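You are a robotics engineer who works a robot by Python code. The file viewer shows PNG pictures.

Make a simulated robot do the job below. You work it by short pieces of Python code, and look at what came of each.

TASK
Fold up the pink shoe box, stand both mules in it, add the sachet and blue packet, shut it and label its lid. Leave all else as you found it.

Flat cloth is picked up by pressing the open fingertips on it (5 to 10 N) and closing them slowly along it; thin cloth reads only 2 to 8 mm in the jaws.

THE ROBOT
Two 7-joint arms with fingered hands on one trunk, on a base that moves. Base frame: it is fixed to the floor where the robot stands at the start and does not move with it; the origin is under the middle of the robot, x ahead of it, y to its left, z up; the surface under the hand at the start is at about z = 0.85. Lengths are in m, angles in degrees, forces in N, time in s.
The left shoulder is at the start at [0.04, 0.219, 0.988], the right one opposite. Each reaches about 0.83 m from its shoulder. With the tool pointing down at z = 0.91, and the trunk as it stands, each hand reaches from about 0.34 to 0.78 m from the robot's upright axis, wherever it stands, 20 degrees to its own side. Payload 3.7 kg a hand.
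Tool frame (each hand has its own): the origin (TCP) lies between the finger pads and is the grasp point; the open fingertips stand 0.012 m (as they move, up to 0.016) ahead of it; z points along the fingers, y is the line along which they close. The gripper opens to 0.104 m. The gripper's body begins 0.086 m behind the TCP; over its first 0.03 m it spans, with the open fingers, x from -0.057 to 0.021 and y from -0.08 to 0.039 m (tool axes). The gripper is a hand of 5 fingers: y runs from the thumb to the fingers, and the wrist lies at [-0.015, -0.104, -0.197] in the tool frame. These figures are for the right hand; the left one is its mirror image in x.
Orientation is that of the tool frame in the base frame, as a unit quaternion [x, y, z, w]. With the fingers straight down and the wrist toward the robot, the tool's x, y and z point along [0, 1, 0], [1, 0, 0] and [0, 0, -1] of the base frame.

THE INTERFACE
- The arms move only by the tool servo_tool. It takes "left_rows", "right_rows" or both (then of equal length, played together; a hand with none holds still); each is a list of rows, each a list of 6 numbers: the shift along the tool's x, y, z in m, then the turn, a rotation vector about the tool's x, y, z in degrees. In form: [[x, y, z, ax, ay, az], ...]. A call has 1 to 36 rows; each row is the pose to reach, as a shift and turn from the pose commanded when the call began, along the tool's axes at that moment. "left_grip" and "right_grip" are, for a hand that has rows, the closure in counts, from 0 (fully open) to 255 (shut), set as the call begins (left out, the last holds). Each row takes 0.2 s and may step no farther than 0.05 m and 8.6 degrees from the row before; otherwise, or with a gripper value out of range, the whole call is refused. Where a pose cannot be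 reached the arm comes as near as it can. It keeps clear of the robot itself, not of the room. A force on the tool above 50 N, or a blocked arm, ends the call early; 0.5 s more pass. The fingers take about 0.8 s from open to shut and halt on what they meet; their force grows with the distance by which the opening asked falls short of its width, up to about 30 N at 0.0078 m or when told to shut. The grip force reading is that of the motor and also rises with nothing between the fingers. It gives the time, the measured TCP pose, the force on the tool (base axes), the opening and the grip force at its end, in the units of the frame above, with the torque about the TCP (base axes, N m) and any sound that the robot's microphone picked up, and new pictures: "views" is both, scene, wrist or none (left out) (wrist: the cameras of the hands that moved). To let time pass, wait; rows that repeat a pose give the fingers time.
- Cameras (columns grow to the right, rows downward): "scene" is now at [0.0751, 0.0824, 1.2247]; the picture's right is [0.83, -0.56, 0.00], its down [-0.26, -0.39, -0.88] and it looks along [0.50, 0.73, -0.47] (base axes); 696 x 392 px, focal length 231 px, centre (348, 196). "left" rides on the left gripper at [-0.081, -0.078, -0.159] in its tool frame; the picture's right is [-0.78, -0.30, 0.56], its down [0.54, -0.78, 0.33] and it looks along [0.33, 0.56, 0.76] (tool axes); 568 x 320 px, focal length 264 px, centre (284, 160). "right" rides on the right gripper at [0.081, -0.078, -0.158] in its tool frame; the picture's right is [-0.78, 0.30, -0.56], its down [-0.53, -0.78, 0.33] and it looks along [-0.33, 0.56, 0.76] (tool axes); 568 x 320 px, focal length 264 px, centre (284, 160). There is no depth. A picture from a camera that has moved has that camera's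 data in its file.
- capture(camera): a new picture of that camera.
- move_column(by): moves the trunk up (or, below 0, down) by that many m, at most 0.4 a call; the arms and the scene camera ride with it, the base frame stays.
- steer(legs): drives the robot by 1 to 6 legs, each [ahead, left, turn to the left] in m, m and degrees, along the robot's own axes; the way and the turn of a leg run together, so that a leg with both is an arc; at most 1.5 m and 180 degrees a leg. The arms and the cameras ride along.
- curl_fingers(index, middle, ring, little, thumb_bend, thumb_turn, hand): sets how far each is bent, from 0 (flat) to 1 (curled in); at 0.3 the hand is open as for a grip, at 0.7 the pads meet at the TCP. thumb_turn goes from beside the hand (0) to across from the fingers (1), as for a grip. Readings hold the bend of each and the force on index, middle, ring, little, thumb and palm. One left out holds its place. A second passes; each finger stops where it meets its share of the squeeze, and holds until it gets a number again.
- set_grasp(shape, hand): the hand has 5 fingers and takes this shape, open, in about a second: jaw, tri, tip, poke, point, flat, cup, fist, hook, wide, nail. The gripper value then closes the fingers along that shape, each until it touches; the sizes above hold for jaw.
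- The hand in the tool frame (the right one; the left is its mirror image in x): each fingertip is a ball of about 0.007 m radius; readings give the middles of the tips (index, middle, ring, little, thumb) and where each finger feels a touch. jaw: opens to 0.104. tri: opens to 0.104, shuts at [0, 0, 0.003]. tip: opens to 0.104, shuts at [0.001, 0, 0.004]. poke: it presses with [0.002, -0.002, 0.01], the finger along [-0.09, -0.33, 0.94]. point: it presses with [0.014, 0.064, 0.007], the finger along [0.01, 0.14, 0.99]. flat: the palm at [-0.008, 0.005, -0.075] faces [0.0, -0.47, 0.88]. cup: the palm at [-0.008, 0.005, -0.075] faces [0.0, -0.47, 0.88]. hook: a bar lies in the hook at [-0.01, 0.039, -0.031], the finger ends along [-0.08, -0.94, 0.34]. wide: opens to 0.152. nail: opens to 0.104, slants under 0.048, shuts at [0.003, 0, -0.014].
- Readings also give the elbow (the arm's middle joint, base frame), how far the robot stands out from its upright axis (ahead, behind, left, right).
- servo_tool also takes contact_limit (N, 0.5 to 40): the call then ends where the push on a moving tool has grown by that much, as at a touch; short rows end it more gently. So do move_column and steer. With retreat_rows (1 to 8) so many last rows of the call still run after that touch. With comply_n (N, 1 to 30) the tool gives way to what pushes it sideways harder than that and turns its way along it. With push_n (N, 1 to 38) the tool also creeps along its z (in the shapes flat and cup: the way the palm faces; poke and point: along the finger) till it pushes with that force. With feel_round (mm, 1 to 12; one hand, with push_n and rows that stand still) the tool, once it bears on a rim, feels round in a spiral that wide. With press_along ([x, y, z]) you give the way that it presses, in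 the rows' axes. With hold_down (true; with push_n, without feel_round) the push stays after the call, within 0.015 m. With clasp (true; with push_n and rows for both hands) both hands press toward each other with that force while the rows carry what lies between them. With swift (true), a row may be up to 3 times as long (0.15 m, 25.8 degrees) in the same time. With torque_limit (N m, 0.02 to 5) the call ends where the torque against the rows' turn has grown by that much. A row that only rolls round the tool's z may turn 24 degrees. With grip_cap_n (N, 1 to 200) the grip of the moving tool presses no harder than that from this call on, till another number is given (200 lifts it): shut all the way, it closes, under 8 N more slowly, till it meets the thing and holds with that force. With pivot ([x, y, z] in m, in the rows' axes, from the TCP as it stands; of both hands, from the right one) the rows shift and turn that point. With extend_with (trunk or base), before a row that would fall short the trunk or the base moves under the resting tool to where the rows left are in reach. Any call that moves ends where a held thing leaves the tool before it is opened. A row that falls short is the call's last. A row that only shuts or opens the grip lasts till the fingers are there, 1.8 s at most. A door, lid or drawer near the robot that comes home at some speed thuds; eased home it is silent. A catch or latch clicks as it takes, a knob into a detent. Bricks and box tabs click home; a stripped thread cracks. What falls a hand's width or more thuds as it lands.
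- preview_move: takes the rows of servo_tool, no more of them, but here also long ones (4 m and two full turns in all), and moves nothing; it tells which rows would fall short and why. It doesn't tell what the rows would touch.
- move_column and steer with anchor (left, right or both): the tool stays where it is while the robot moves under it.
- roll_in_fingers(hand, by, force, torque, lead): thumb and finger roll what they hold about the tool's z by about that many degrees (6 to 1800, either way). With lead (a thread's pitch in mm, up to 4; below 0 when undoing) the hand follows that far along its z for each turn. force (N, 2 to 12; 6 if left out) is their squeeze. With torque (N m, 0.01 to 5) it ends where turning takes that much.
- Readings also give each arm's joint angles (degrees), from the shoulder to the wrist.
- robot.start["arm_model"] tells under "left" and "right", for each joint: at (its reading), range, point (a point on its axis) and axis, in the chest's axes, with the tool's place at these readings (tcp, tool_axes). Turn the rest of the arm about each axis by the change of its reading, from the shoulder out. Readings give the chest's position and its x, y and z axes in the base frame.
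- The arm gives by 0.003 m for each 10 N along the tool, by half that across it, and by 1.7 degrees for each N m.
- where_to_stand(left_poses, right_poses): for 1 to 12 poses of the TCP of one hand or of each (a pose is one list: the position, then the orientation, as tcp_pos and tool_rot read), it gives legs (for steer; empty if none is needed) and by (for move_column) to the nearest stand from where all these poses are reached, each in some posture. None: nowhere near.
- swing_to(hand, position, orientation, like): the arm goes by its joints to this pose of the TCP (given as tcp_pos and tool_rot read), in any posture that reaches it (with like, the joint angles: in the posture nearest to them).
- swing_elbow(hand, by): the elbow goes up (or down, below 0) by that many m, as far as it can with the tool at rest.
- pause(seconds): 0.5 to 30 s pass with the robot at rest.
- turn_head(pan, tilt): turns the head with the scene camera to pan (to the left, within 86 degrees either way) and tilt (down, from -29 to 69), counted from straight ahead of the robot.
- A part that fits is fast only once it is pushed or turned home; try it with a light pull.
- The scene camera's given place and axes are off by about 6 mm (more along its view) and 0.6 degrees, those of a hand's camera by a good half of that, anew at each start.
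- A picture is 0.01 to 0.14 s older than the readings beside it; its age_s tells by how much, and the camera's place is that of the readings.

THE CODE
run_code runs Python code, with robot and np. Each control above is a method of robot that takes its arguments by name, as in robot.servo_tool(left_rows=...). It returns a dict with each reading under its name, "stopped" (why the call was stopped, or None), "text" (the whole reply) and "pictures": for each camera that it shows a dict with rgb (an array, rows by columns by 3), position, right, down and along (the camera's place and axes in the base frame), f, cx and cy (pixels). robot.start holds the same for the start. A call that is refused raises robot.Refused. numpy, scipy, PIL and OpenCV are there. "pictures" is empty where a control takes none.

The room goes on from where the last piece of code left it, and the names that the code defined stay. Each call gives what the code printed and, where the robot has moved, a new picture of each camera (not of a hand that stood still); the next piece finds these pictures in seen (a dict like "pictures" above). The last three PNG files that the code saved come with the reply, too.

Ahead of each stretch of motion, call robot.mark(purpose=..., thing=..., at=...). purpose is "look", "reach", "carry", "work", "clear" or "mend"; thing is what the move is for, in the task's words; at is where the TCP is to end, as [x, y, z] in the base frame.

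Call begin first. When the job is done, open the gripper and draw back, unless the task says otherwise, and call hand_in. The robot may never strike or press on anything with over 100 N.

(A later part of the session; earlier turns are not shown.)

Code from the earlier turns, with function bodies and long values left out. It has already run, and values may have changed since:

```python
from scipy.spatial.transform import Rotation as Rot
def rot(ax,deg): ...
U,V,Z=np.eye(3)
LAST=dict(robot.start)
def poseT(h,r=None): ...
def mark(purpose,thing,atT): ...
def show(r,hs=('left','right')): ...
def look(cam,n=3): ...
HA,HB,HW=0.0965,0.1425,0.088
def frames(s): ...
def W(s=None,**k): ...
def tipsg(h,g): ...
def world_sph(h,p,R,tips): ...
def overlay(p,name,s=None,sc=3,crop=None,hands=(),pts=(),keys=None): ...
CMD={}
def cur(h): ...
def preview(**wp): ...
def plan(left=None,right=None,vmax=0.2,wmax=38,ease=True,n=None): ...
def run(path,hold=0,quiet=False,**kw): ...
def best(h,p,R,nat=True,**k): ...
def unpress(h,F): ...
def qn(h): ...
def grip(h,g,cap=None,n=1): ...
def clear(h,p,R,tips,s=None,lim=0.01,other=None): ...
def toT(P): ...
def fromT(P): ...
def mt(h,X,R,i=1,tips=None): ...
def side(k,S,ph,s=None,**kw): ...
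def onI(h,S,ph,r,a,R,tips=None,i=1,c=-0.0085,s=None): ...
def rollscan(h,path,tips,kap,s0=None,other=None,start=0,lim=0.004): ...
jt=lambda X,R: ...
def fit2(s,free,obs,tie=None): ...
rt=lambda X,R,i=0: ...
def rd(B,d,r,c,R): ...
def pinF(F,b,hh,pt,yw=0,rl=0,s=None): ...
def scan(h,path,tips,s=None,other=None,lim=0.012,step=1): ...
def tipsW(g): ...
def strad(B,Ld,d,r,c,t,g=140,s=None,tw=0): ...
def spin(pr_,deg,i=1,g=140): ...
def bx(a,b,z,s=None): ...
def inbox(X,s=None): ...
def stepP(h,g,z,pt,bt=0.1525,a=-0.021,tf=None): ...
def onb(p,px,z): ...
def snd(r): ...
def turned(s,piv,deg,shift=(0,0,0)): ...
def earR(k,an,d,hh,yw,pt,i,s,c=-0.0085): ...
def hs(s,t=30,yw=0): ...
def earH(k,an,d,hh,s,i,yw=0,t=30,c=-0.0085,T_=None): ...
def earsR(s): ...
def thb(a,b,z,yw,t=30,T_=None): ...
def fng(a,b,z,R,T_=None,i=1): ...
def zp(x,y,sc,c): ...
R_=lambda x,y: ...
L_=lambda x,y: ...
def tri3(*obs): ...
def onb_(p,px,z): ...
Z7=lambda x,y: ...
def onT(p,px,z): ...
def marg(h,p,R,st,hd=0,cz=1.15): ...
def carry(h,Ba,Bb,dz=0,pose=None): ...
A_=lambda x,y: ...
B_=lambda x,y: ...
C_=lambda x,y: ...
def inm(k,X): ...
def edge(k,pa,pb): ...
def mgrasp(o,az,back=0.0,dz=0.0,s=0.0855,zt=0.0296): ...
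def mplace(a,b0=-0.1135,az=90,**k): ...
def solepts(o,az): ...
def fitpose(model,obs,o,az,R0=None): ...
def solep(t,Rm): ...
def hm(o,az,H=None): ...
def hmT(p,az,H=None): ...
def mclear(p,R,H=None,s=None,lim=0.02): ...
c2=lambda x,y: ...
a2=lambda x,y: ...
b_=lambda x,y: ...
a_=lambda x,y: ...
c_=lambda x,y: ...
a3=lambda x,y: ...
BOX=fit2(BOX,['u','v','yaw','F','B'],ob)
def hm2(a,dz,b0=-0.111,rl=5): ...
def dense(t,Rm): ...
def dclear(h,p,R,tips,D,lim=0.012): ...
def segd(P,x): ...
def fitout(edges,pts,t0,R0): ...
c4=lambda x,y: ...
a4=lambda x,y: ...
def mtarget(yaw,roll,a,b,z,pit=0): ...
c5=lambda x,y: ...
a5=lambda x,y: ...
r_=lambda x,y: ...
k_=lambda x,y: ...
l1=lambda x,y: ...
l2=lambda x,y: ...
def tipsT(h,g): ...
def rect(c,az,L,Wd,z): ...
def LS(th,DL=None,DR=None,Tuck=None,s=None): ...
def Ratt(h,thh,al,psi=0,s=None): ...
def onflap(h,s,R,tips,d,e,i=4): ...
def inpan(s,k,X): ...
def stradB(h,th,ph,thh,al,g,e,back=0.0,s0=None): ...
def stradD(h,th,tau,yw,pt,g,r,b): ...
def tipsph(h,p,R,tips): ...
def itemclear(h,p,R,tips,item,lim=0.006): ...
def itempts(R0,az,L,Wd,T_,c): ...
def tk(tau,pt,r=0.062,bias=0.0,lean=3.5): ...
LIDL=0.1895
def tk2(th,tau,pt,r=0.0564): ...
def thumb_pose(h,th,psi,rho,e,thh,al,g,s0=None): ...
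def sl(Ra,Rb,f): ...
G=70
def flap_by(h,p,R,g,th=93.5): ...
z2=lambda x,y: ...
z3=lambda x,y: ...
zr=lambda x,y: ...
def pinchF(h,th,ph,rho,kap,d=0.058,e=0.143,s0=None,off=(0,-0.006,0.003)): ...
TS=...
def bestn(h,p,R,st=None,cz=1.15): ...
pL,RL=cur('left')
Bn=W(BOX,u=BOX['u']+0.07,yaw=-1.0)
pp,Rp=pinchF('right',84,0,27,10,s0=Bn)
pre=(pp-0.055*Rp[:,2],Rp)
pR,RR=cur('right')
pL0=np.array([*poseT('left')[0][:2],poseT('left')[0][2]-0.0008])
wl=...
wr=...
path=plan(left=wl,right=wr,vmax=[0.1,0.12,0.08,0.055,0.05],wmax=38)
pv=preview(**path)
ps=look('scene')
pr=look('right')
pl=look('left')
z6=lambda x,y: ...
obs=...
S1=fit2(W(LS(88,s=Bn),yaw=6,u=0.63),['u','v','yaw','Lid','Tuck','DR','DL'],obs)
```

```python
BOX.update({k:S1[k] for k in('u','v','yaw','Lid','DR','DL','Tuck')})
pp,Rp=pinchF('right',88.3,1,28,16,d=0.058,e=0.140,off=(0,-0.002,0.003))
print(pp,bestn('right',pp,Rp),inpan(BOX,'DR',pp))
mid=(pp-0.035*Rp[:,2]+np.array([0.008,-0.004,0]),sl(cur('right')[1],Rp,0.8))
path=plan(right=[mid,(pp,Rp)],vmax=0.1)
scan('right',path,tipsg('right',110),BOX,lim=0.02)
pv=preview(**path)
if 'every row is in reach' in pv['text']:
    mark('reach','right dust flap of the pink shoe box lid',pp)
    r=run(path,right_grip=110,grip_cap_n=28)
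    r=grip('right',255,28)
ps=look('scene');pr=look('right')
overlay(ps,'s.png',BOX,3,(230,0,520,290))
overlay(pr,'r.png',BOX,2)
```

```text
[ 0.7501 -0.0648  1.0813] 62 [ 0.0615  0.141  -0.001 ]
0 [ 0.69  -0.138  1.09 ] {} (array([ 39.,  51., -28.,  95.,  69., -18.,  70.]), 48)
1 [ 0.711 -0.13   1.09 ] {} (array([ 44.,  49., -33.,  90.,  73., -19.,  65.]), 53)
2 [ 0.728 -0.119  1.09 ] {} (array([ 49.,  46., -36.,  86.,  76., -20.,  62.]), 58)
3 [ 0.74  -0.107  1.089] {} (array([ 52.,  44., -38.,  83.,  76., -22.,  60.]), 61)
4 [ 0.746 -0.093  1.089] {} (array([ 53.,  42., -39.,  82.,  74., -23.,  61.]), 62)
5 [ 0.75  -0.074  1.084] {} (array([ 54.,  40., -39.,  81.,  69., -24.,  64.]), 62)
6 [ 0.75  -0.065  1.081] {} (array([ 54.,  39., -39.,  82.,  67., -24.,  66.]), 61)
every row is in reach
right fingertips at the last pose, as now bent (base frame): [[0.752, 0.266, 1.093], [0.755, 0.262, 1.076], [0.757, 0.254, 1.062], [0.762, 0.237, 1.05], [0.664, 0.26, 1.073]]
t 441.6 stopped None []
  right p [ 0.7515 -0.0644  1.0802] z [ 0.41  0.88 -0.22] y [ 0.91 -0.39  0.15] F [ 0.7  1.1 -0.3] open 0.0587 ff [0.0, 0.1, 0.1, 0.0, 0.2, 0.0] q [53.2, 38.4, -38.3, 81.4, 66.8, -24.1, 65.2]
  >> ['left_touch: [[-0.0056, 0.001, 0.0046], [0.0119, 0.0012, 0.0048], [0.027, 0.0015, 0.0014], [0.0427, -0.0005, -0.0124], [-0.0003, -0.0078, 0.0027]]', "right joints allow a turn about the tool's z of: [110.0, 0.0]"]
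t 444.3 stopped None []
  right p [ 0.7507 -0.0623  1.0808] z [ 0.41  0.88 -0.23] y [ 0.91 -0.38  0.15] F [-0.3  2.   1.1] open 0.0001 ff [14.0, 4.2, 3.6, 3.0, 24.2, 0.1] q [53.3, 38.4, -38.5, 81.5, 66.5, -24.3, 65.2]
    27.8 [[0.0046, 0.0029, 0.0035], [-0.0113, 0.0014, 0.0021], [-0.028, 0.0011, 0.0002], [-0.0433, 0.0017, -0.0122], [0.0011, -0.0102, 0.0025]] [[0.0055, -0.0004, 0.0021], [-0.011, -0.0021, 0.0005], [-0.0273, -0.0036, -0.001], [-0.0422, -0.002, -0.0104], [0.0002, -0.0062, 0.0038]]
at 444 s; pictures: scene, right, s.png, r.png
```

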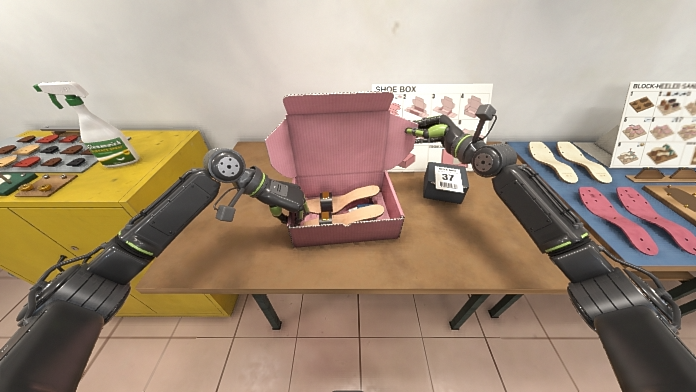

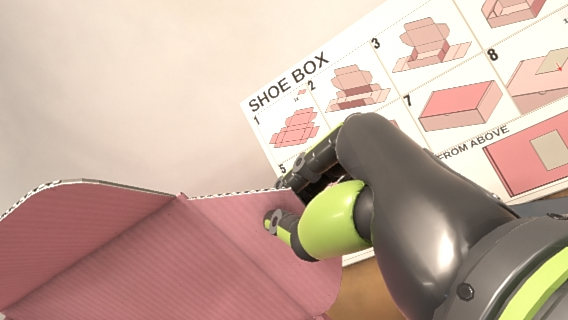

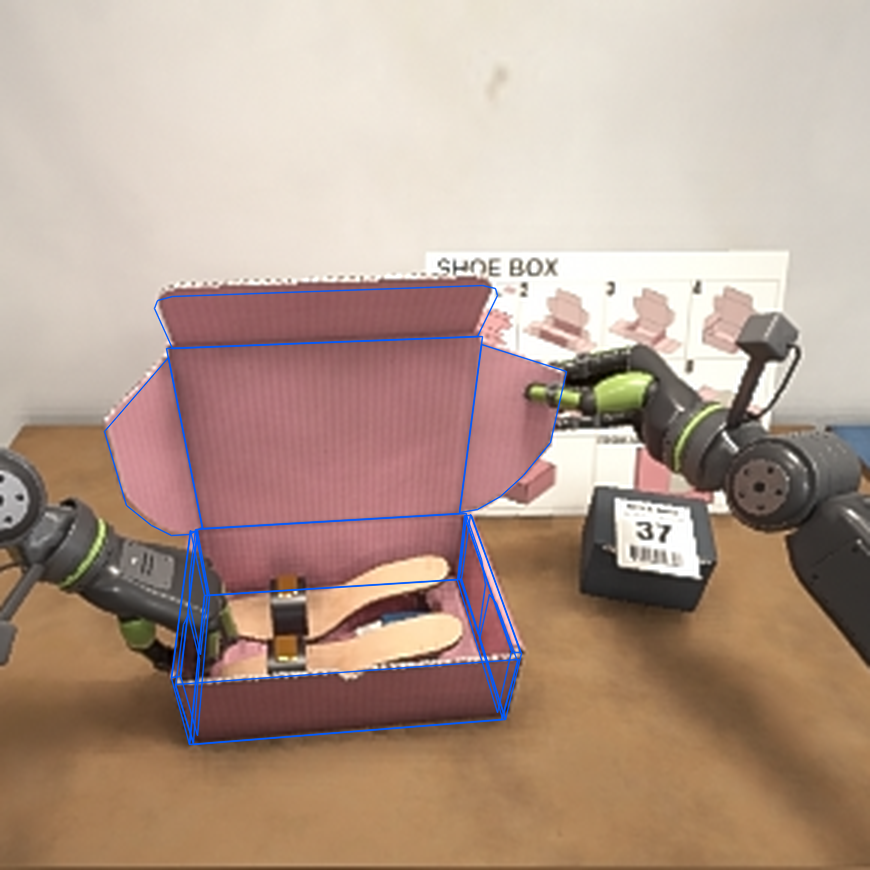

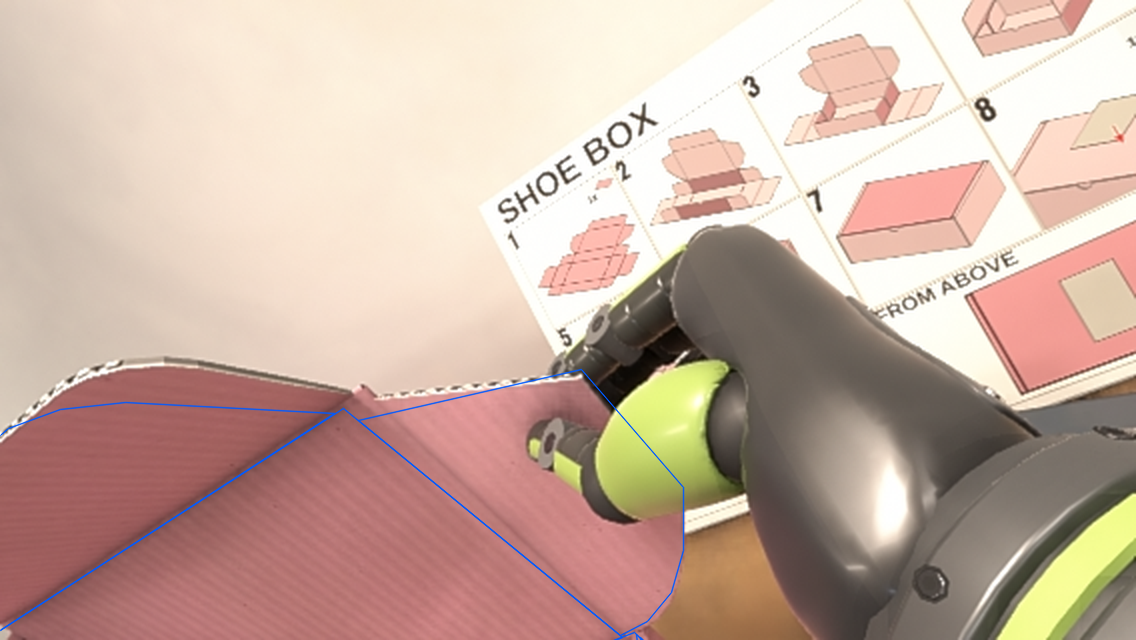

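```python
obs=[(pr,z2(362,385),'Lid',(LIDL,-0.1315)),(pr,z2(582,375),'DR',(0.08,0.154)),(pr,z2(684,560),'DR',(0.08,0.081,0.06,0.045)),(pr,z2(20,422),'Tuck',(0.081,-0.1,0.081,0.1)),(pr,z2(20,612),'Tuck',(0,-0.1,0,0.1)),(pr,z2(500,512),'DR',(0,0.02,0,0.18)),
 (ps,z3(168,344),'Lid',(LIDL,0.1315)),(ps,z3(480,333),'Lid',(LIDL,-0.1315)),(ps,z3(105,424),'DL',(0.08,0.154)),(ps,z3(320,282),'Tuck',(0.081,-0.1,0.081,0.1))]
S1=fit2(BOX,['Lid','Tuck','DR','DL'],obs);print(180-S1['B']-S1['Lid'])
overlay(ps,'s.png',S1,5,(245,70,465,260))
overlay(pr,'r.png',S1,2)
p,R=poseT('right');offR=np.array([0.001,-0.004,0.003]);print(inpan(S1,'DR',p+R@offR))
o,ed,ee,n=frames(S1)['DR'];print('rho',np.degrees(np.arcsin(-R[:,2]@n)),'kap',np.degrees(np.arctan2(-R[:,2]@ee,-R[:,2]@ed)))
```

```text
{'Lid': 0.2934, 'Tuck': 43.7167, 'DR': 10.635, 'DL': 53.9725} res [-2.5 -0.5 -2.5 -0.7 -0.6 -0.1 -2.4  3.   0.1 -0.9 -0.5 -1.4  0.6 -1.9  0.2]
92.62497988072919
[0.0555 0.1397 0.0013]
rho 19.623820924074614 kap 12.733369445438022
at 444 s; pictures: s.png, r.png
```

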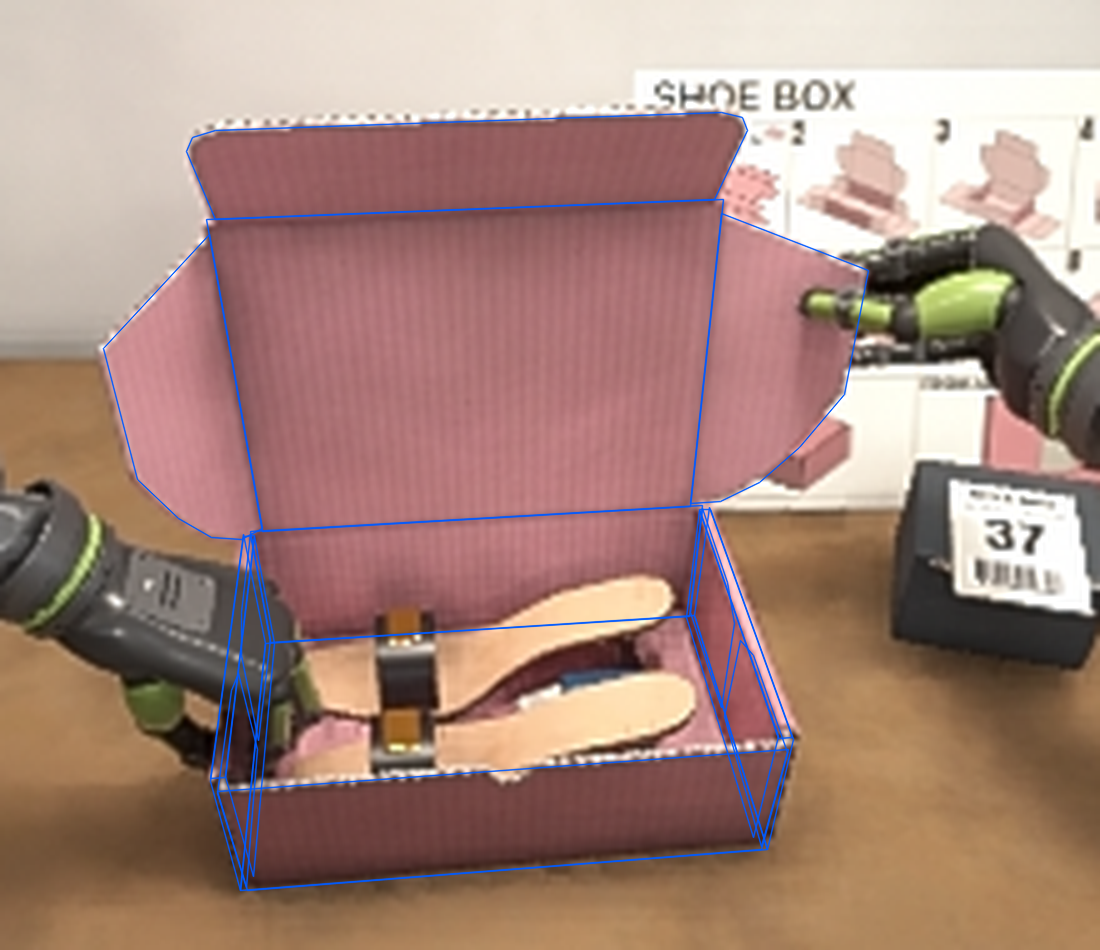

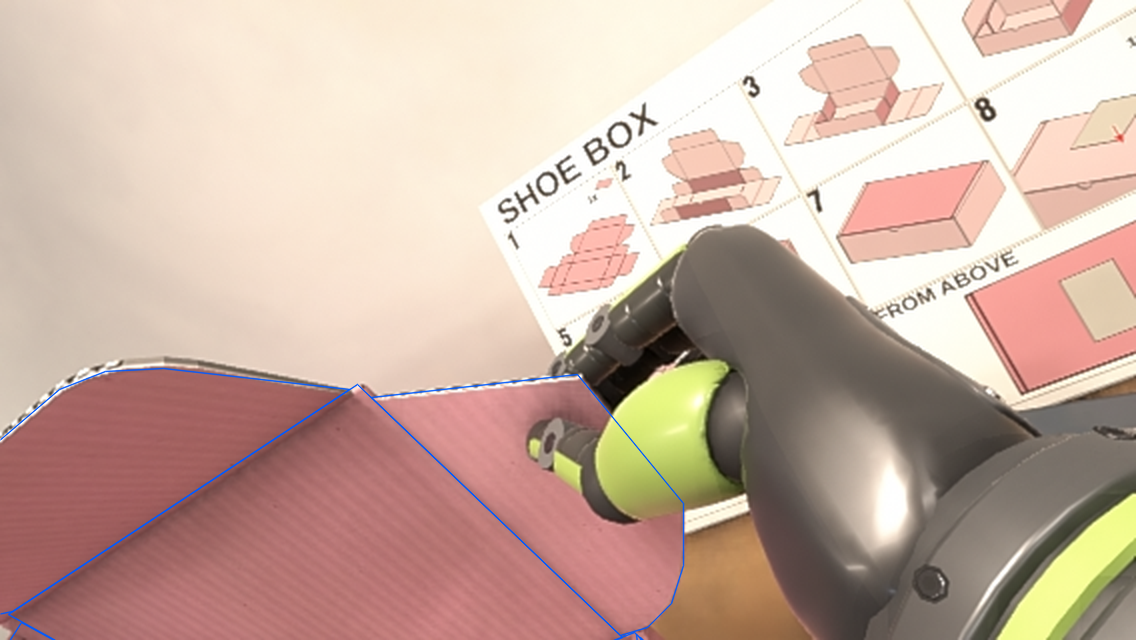

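```python
BOX.update({k:S1[k] for k in('Lid','DR','DL','Tuck')})
def pF(h,th,ph,rho,kap,G_):
    p,R=pinchF(h,th,ph,rho,kap,d=G_[0],e=G_[1],off=G_[3]);n=frames(LS(th,ph,ph))['D'+h[0].upper()][3]
    return p+(G_[2]+0.001)*n,R
GR=(0.0555,0.1397,0.0005,offR)
print(pF('right',92.6,10.6,19.6,12.7,GR)[0],cur('right')[0])
fold=[pF('right',*a,GR) for a in[(92.6,24,24,13),(92.5,42,24,14),(92.5,62,15,15)]]
path=plan(right=fold,vmax=0.06,wmax=30)
scan('right',path,TS,LS(92.5,DR=60),lim=0.0,step=2)
pv=preview(**path)
if 'every row is in reach' in pv['text']:
    mark('work','right dust flap of the pink shoe box lid',fold[-1][0])
    r=run(path,hold=1);show(r,['left']);print(r.get('right_touch'),r['right_fingertips'])
ps=look('scene');pr=look('right');pl=look('left')
S1=LS(92.5,DR=62)
overlay(ps,'s.png',S1,6,(245,85,465,265))
overlay(pr,'r.png',S1,2)
overlay(pl,'l.png',S1,2)
```

```text
[ 0.7513 -0.0624  1.0803] [ 0.7501 -0.0648  1.0813]
0 [ 0.749 -0.064  1.081] {} (array([ 50.,  35., -32.,  85.,  55., -29.,  73.]), 58)
2 [ 0.742 -0.062  1.081] {} (array([ 42.,  25., -20.,  94.,  27., -43.,  88.]), 48)
4 [ 0.733 -0.058  1.081] {'thumb>DR': -5} (array([ 41.,  21., -22., 100.,   6., -53., 104.]), 43)
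6 [ 0.722 -0.053  1.082] {'thumb>DR': -4, 'thumb_tip>DR': -7} (array([ 40.,  15., -24., 104., -12., -64., 112.]), 38)
8 [ 0.709 -0.041  1.082] {'lit_tip>DR': -1, 'thumb_tip>DR': -3} (array([ 41.,   8., -28., 104., -26., -77., 117.]), 31)
9 [ 0.706 -0.038  1.082] {'idx_tip>DR': -4, 'mid_tip>DR': -5, 'ring_tip>DR': -5, 'lit_tip>DR': -5} (array([ 41.,   6., -29., 104., -29., -80., 117.]), 29)
every row is in reach
right fingertips at the last pose, as now bent (base frame): [[0.663, 0.267, 1.086], [0.658, 0.262, 1.07], [0.654, 0.259, 1.055], [0.642, 0.246, 1.044], [0.652, 0.274, 1.082]]
t 446.9 stopped None []
  right p [ 0.7076 -0.0371  1.083 ] z [ 0.91  0.29 -0.29] y [ 0.32 -0.95  0.06] F [-0.7 -0.6  2.8] open 0.0001 ff [10.8, 5.7, 6.6, 5.4, 25.4, 0.1] q [44.0, 10.9, -33.1, 103.6, -26.6, -81.9, 122.0]
  >> ['left_touch: [[-0.0053, 0.0018, 0.0046], [0.0121, 0.0014, 0.0044], [0.0279, 0.0016, 0.0005], [0.0429, -0.0004, -0.0122], [0.0012, -0.0082, 0.0023]]', 'right_touch: [[0.0056, -0.0015, 0.0025], [-0.0119, -0.0022, 0.001], [-0.0271, -0.0019, -0.0005], [-0.043, 0.0, -0.0084], [0.0, -0.006, 0.0037]]', "right joints allow a turn about the tool's z of: [120.0, -360.0]"]
t 446.9 stopped None []
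  left p [0.5693 0.2483 0.905 ] z [ 0.14  0.01 -0.99] y [ 0.06 -1.   -0.  ] F [-1.5 -2.7  6.9] open 0.0001 ff [16.4, 4.4, 4.8, 6.7, 29.6, 0.1] q [55.0, 38.2, -45.5, 92.0, 84.3, -79.0, -49.1]
[[0.0056, -0.0015, 0.0025], [-0.0119, -0.0022, 0.001], [-0.0271, -0.0019, -0.0005], [-0.043, 0.0, -0.0084], [0.0, -0.006, 0.0037]] [[0.0049, 0.0013, 0.0038], [-0.0122, 0.0028, 0.0024], [-0.0269, 0.0021, 0.0012], [-0.0433, 0.0015, -0.0121], [0.0004, -0.0099, 0.0022]]
at 447 s; pictures: scene, right, s.png, r.png, l.png
```

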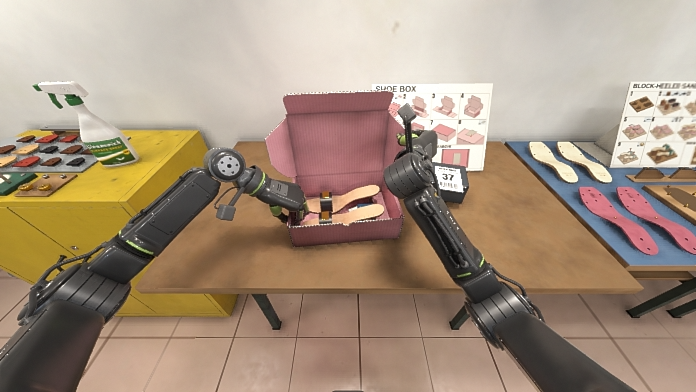

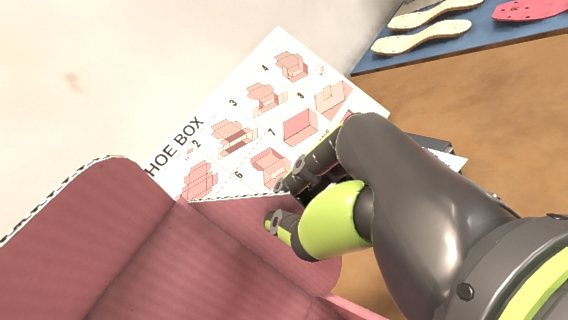

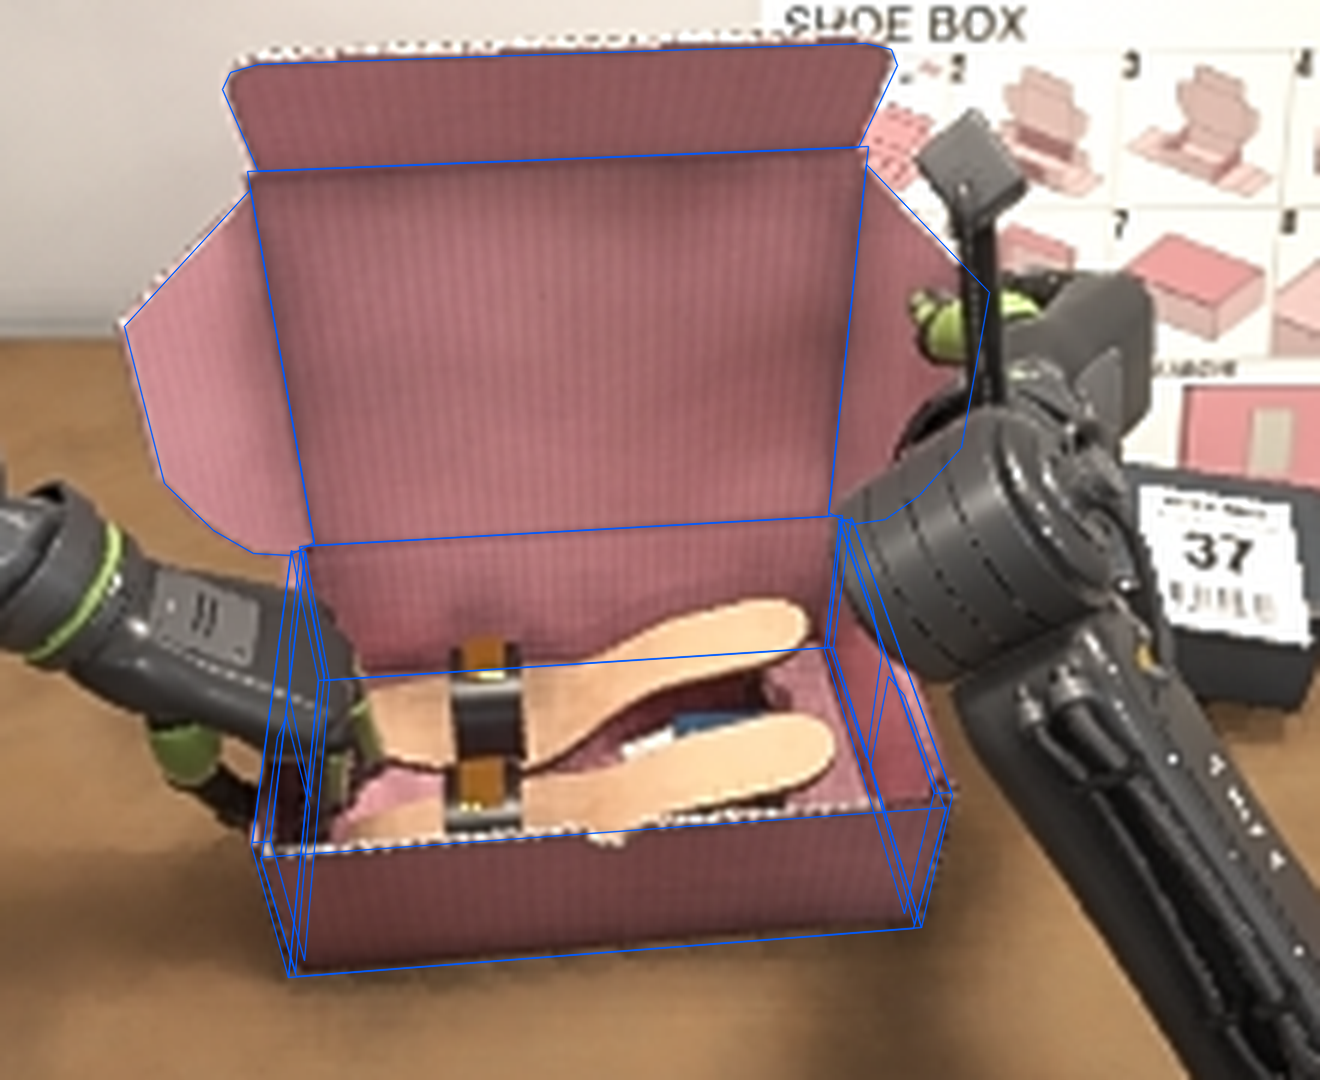

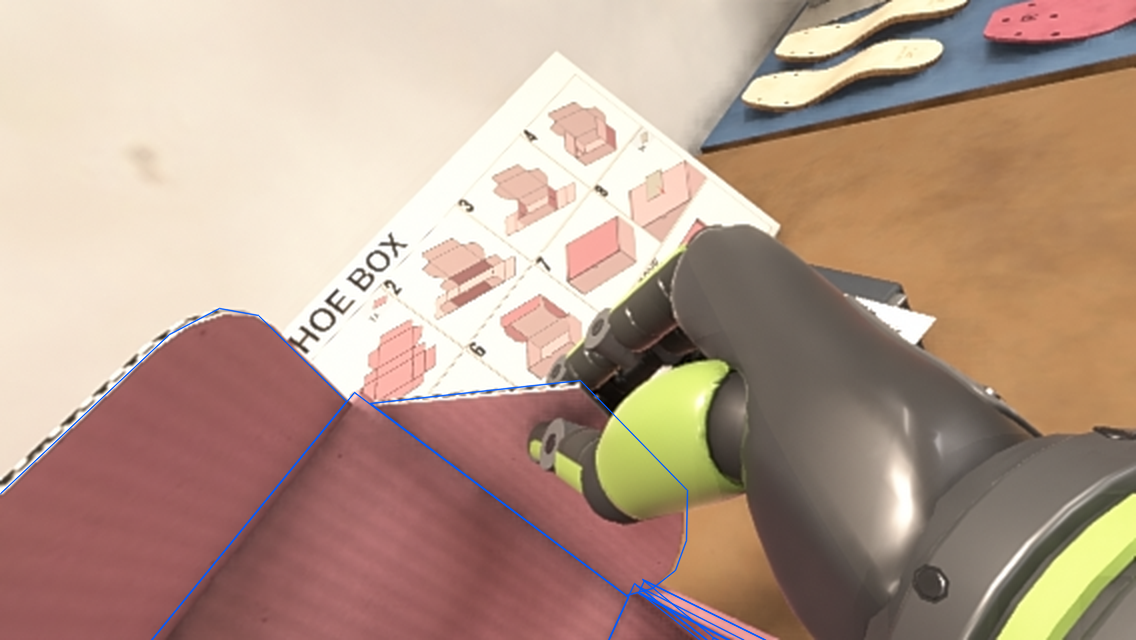

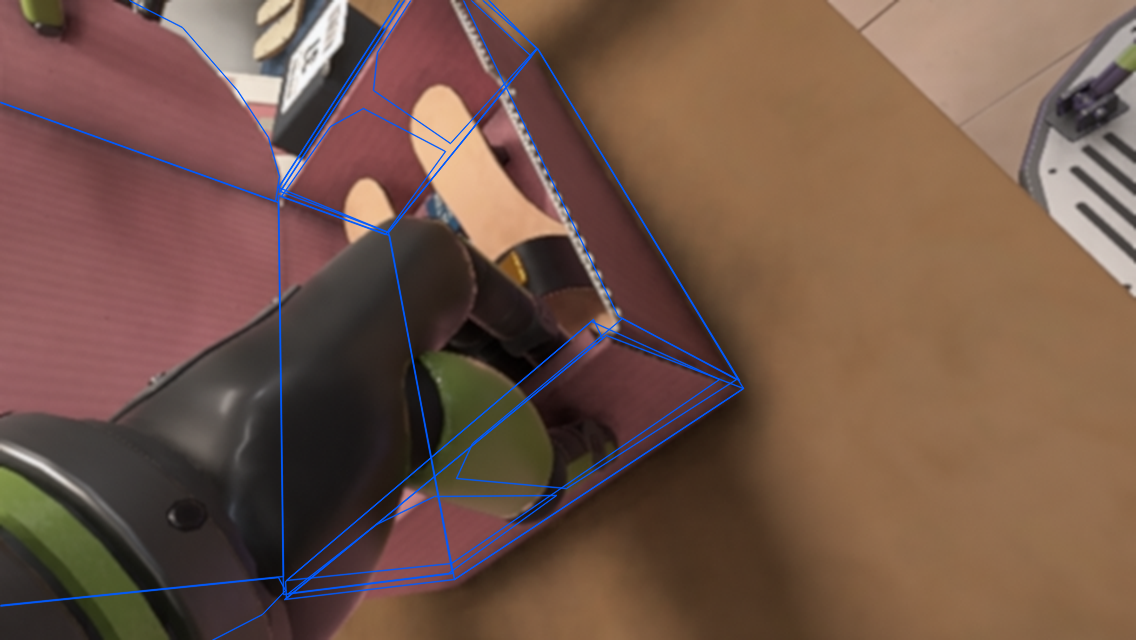

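```python
obs=[(pr,z2(358,392),'Lid',(LIDL,-0.1315)),(pr,z2(580,384),'DR',(0.08,0.154)),(pr,z2(10,478),'Tuck',(0.081,-0.1,0.081,0.1)),(pr,z2(160,638),'Tuck',(0,-0.1,0,0.1)),(pr,z2(632,592),'Lid',(0,-0.1315)),
 (ps,zp(250,168,6,(245,85)),'Lid',(LIDL,0.1315)),(ps,zp(866,146,6,(245,85)),'Lid',(LIDL,-0.1315)),(ps,zp(118,322,6,(245,85)),'DL',(0.08,0.154)),(ps,zp(160,480,6,(245,85)),'DL',(0.08,0.081)),(ps,zp(560,48,6,(245,85)),'Tuck',(0.081,-0.1,0.081,0.1)),
 (ps,zp(297,970,6,(245,85)),'F',(0,0.141)),(ps,zp(920,924,6,(245,85)),'F',(0,-0.141)),(ps,zp(315,546,6,(245,85)),'Lid',(0,0.1315)),(pl,z2(742,388),'F',(0,0.141))]
S1=fit2(LS(92.5,DR=62),['u','v','yaw','Lid','Tuck','DR','DL'],obs);print(180-S1['B']-S1['Lid'])
BOX.update({k:S1[k] for k in('u','v','yaw','Lid','DR','DL','Tuck')})
pq,Rq=pinchF('left',92.8,BOX['DL'],8,15,d=0.0555,e=0.1397,off=(0,-0.002,0.003))
CMD.pop('left',None);pL,RL=cur('left')
print(pq,Rq[:,2],np.degrees(Rot.from_matrix(Rq@RL.T).as_rotvec()),best('left',pq,Rq),qn('left'))
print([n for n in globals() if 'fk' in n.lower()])
up=(pL+np.array([-0.006,0.0,0.065]),RL)
wl=[up,(np.array([0.575,0.30,1.02]),sl(RL,Rq,0.25)),(np.array([0.595,0.335,1.07]),sl(RL,Rq,0.6)),(pq-0.05*Rq[:,2],Rq)]
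path=plan(left=wl,vmax=0.15,wmax=42)
oth=world_sph('right',*poseT('right'),LAST['right_fingertips'])[0]
scan('left',path,tipsg('left',130),BOX,other=oth,lim=0.015)
pv=preview(**path)
```

```text
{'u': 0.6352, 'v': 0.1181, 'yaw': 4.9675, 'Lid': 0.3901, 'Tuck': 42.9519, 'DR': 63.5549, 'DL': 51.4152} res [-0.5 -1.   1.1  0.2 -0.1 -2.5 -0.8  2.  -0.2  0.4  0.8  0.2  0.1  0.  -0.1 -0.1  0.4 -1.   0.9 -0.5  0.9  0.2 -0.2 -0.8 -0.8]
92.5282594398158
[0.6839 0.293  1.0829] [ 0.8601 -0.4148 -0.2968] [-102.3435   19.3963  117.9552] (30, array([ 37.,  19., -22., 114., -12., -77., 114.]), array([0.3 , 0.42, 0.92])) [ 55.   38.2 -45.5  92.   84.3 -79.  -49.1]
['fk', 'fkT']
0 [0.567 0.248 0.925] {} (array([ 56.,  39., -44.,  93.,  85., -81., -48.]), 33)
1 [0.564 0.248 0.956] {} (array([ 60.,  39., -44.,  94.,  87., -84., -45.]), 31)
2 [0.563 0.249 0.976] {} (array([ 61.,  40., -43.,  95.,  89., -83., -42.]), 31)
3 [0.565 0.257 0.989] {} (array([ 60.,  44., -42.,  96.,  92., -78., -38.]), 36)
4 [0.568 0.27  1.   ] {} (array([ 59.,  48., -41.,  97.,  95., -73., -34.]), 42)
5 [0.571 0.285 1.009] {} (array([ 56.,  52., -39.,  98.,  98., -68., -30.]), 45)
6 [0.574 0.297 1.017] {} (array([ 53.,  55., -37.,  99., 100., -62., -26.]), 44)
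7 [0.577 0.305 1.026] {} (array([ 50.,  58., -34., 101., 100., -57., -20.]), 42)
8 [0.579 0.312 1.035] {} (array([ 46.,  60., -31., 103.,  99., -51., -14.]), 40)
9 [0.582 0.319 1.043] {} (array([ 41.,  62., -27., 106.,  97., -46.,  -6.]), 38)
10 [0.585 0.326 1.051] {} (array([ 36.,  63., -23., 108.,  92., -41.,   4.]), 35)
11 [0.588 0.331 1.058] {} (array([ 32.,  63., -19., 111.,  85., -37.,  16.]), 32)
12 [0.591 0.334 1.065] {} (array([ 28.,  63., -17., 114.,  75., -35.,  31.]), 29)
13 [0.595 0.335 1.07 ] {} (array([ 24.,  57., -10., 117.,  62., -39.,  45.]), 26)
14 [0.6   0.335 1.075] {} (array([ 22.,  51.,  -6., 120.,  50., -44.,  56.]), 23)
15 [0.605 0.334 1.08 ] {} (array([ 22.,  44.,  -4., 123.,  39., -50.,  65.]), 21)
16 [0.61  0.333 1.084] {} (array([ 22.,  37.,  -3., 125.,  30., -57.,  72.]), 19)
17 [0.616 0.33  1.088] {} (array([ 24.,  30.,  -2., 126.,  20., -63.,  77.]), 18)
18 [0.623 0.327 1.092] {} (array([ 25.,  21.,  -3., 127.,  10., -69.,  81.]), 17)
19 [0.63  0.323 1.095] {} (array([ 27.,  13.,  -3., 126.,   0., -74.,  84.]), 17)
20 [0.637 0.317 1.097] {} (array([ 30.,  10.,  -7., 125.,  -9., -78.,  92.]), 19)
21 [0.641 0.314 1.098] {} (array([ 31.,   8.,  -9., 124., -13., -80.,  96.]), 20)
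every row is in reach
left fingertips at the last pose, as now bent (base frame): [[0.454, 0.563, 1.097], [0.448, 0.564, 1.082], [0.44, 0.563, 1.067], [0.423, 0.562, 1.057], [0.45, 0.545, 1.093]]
at 447 s; pictures: scene
```

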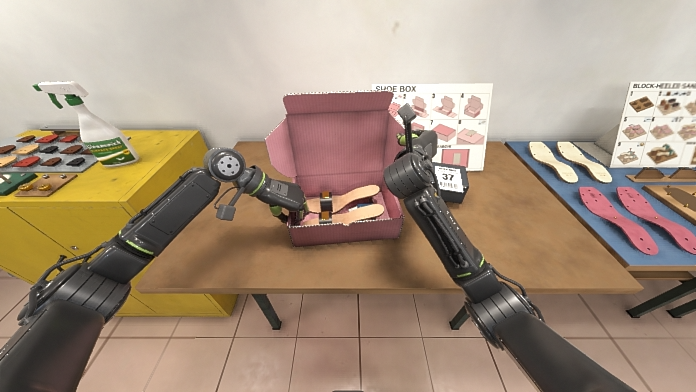

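```python
path['left']=[(pL+np.array([0,0,0.0005]),RL)]+[(pL+np.array([0,0,0.004]),RL)]+path['left']
pv=preview(**path)
if 'every row is in reach' in pv['text']:
    mark('reach','left dust flap of the pink shoe box lid',pq)
    r=run(path,left_grip=150);show(r,['right'])
ps=look('scene');pr=look('right');pl=look('left')
overlay(ps,'s.png',BOX,6,(245,85,465,265))
overlay(pr,'r.png',BOX,2)
overlay(pl,'l.png',BOX,2)
```

```text
every row is in reach
left fingertips at the last pose, as now bent (base frame): [[0.454, 0.563, 1.097], [0.448, 0.564, 1.082], [0.44, 0.563, 1.067], [0.423, 0.562, 1.057], [0.45, 0.545, 1.093]]
  [left off target by 0.0046 m, 0.6 deg]
t 453.9 stopped None []
  left p [0.6395 0.3171 1.0949] z [ 0.86 -0.41 -0.29] y [0.43 0.9  0.  ] F [ 1.1 -0.1 -0.4] open 0.0431 ff [0.0, 0.0, 0.1, 0.0, 0.0, 0.0] q [31.5, 12.6, -12.4, 124.1, -12.1, -81.9, 102.0]
  >> ['right_touch: [[0.0084, -0.0018, 0.0033], [-0.0109, -0.0021, 0.0005], [-0.0282, -0.0016, -0.0021], [-0.041, -0.0003, -0.0089], [-0.0001, -0.0052, 0.003]]', "left joints allow a turn about the tool's z of: [350.0, -50.0]"]
t 453.9 stopped None []
  right p [ 0.7076 -0.0354  1.0824] z [ 0.91  0.3  -0.29] y [ 0.33 -0.94  0.06] F [-0.7  0.6  3. ] open 0.0001 ff [11.8, 6.6, 5.5, 2.6, 26.3, 0.1] q [44.0, 10.8, -33.1, 103.7, -26.2, -81.9, 121.9]
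at 454 s; pictures: scene, left, s.png, r.png, l.png
```

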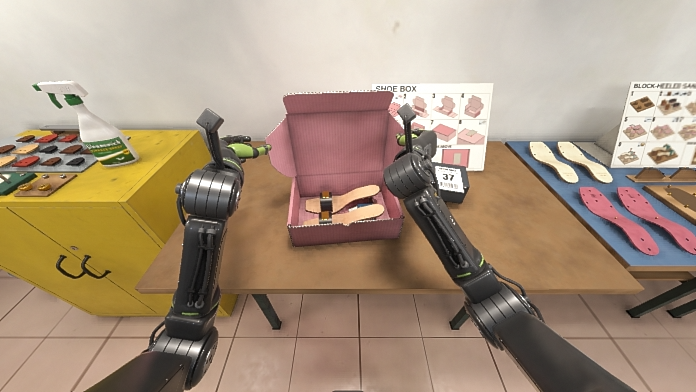

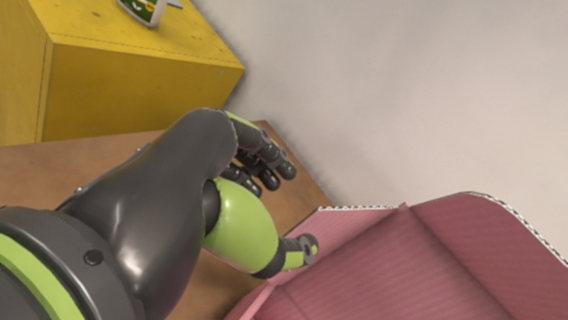

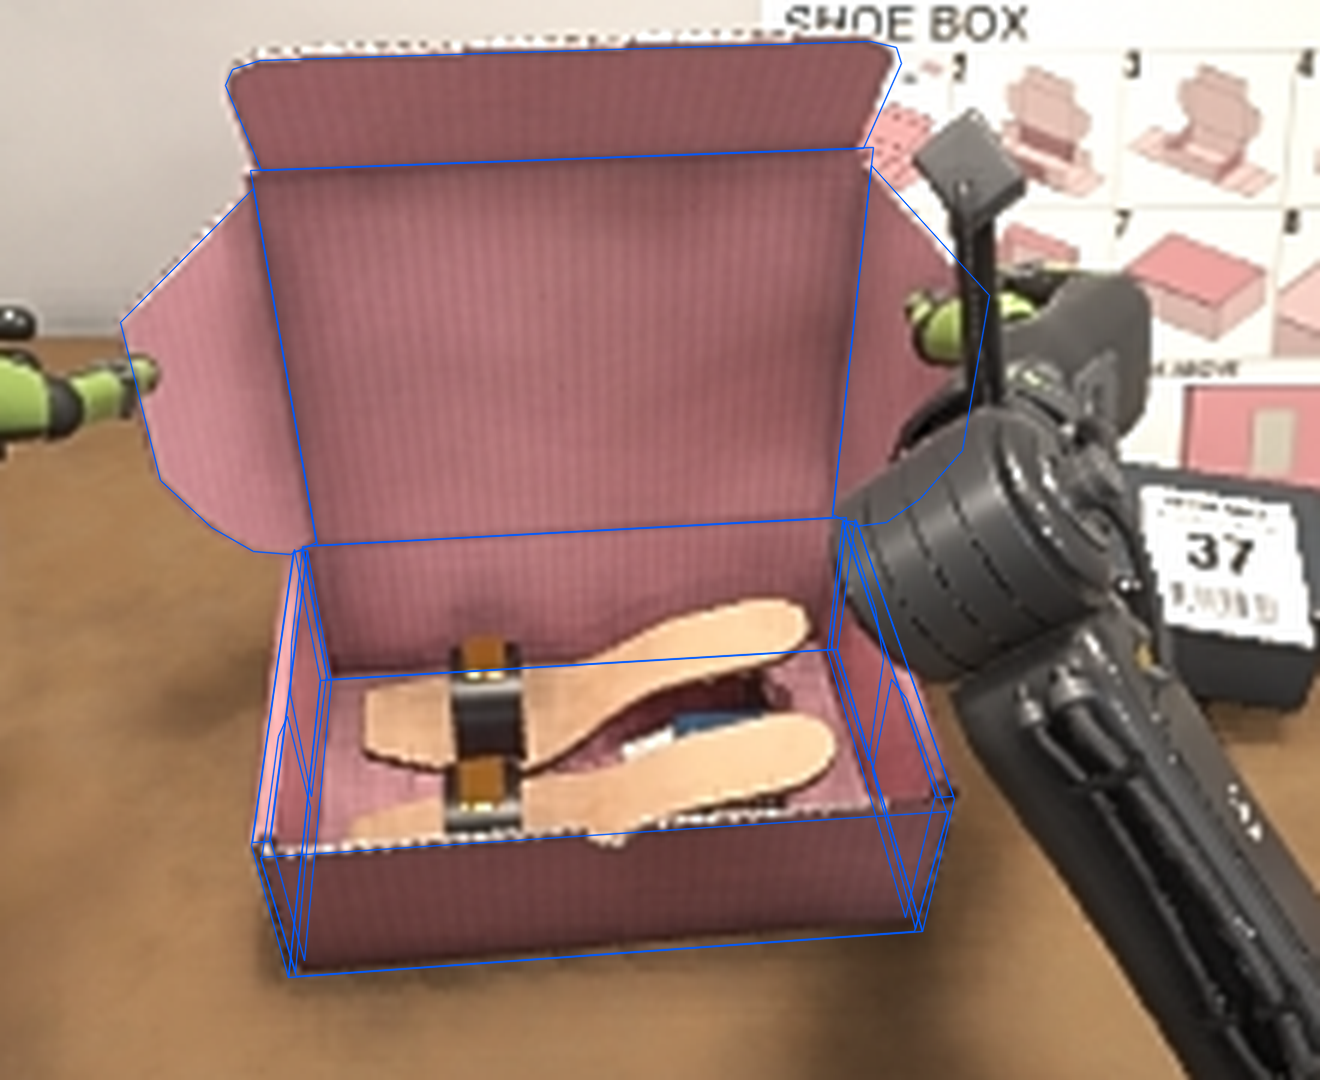

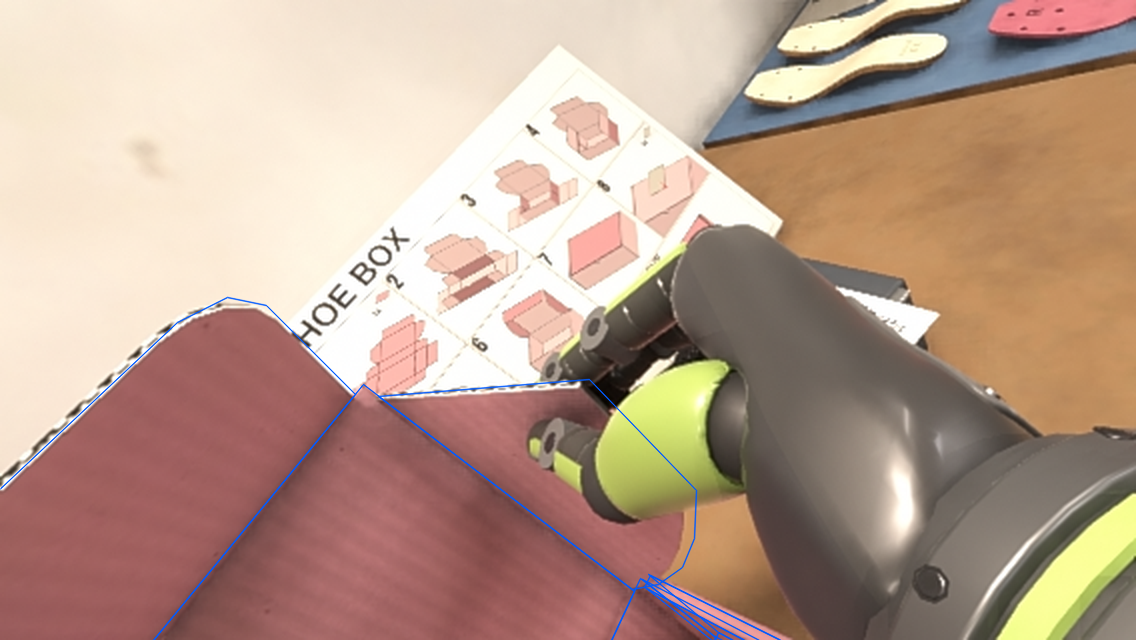

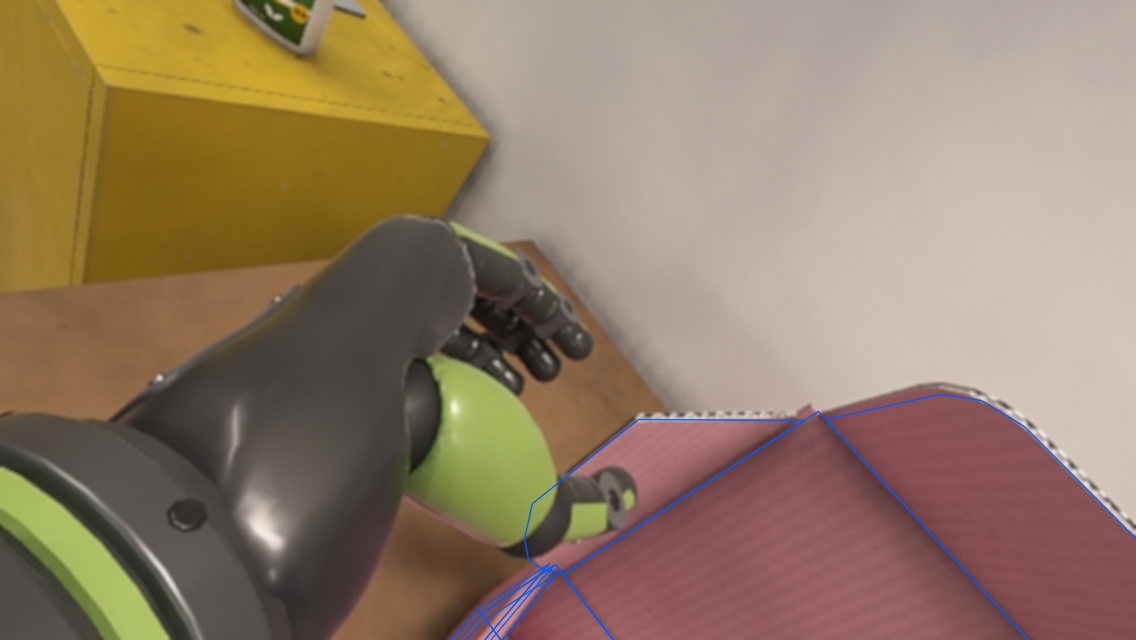

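```python
z6=lambda x,y:zp(x,y,6,(245,85))
obs=[(pr,z2(360,387),'Lid',(LIDL,-0.1315)),(pr,z2(580,383),'DR',(0.08,0.154)),(pr,z2(10,474),'Tuck',(0.081,-0.1,0.081,0.1)),(pr,z2(162,638),'Tuck',(0,-0.1,0,0.1)),(pr,z2(632,590),'Lid',(0,-0.1315)),
 (ps,z6(248,168),'Lid',(LIDL,0.1315)),(ps,z6(864,146),'Lid',(LIDL,-0.1315)),(ps,z6(120,322),'DL',(0.08,0.154)),(ps,z6(160,480),'DL',(0.08,0.081)),(ps,z6(560,46),'Tuck',(0.081,-0.1,0.081,0.1)),
 (ps,z6(297,970),'F',(0,0.141)),(ps,z6(918,924),'F',(0,-0.141)),(ps,z6(313,546),'Lid',(0,0.1315)),(ps,z6(950,803),'F',(HW,-0.139)),
 (pl,z2(810,406),'Lid',(LIDL,0.1315)),(pl,z2(638,416),'DL',(0.08,0.154)),(pl,z2(1120,508),'Tuck',(0.081,-0.1,0.081,0.1)),(pl,z2(1020,638),'Tuck',(0,-0.1,0,0.1))]
S1=fit2(BOX,['u','v','yaw','Lid','Tuck','DR','DL'],obs);print(180-S1['B']-S1['Lid'])
BOX.update({k:S1[k] for k in('u','v','yaw','Lid','DR','DL','Tuck')})
p,R=poseT('right');print(inpan(BOX,'DR',p+R@offR))
th0=180-BOX['B']-BOX['Lid']
pq,Rq=pinchF('left',th0,BOX['DL'],8,15,d=0.057,e=0.140,off=(0,-0.002,0.003));print(pq)
path=plan(left=[(pq,Rq)],vmax=0.09)
mark('reach','left dust flap of the pink shoe box lid',pq)
r=run(path,left_grip=190,grip_cap_n=28)
r=grip('left',255,28)
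show(r,['right'])
ps=look('scene');pr=look('right');pl=look('left')
overlay(ps,'s.png',BOX,6,(245,85,465,265))
overlay(pr,'r.png',BOX,2)
overlay(pl,'l.png',BOX,2)
```

```text
{'u': 0.6356, 'v': 0.119, 'yaw': 5.3874, 'Lid': 0.263, 'Tuck': 41.8139, 'DR': 64.3857, 'DL': 51.3867} res [-0.8  0.1  1.1  0.2 -1.9 -3.5 -0.6  1.3 -0.3  0.4  0.7 -0.  -0.6  0.1 -0.5  0.1 -0.2 -1.   1.2 -0.1  0.7  0.1 -0.1 -0.6  0.9  2.5  1.  -0.9  0.6
  2.6 -2.7]
92.65530759609064
[ 0.0539  0.1398 -0.0011]
[0.6814 0.2951 1.0832]
t 455.2 stopped None []
  left p [0.683  0.2934 1.0833] z [ 0.87 -0.4  -0.3 ] y [0.42 0.91 0.01] F [-0.6  0.2  0.8] open 0.0251 ff [0.0, 0.0, 0.0, 0.0, 0.0, 0.0] q [35.7, 12.6, -18.6, 113.9, -15.3, -77.1, 108.3]
  >> ['right_touch: [[0.004, -0.0026, 0.0034], [-0.0094, -0.0018, 0.0013], [-0.0277, -0.0006, -0.0015], [-0.0418, -0.0001, -0.0087], [0.0007, -0.0051, 0.0034]]', "left joints allow a turn about the tool's z of: [350.0, -80.0]"]
t 456.9 stopped None []
  left p [0.6837 0.293  1.0827] z [ 0.86 -0.4  -0.3 ] y [0.43 0.9  0.02] F [-0.7 -2.   0.1] open 0.0 ff [12.4, 5.4, 3.2, 3.9, 26.3, 0.0] q [35.7, 12.8, -18.7, 113.9, -15.1, -77.0, 108.0]
    28.3 [[-0.0049, 0.0031, 0.0037], [0.0103, 0.0035, 0.0035], [0.0285, 0.0044, 0.0004], [0.0425, 0.0037, -0.0122], [-0.0002, -0.0093, 0.0034]] [[-0.005, -0.0007, 0.0028], [0.0107, -0.0005, 0.0018], [0.0285, -0.0014, -0.0003], [0.0438, 0.0002, -0.0112], [0.0005, -0.0047, 0.003]]
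t 456.9 stopped None []
  right p [ 0.7075 -0.0353  1.0827] z [ 0.91  0.3  -0.29] y [ 0.33 -0.94  0.06] F [-1.   1.6  3.9] open 0.0001 ff [11.3, 7.3, 4.3, 4.6, 26.2, 0.1] q [44.0, 10.8, -33.2, 103.7, -26.2, -81.9, 121.8]
at 457 s; pictures: scene, left, s.png, r.png, l.png
```

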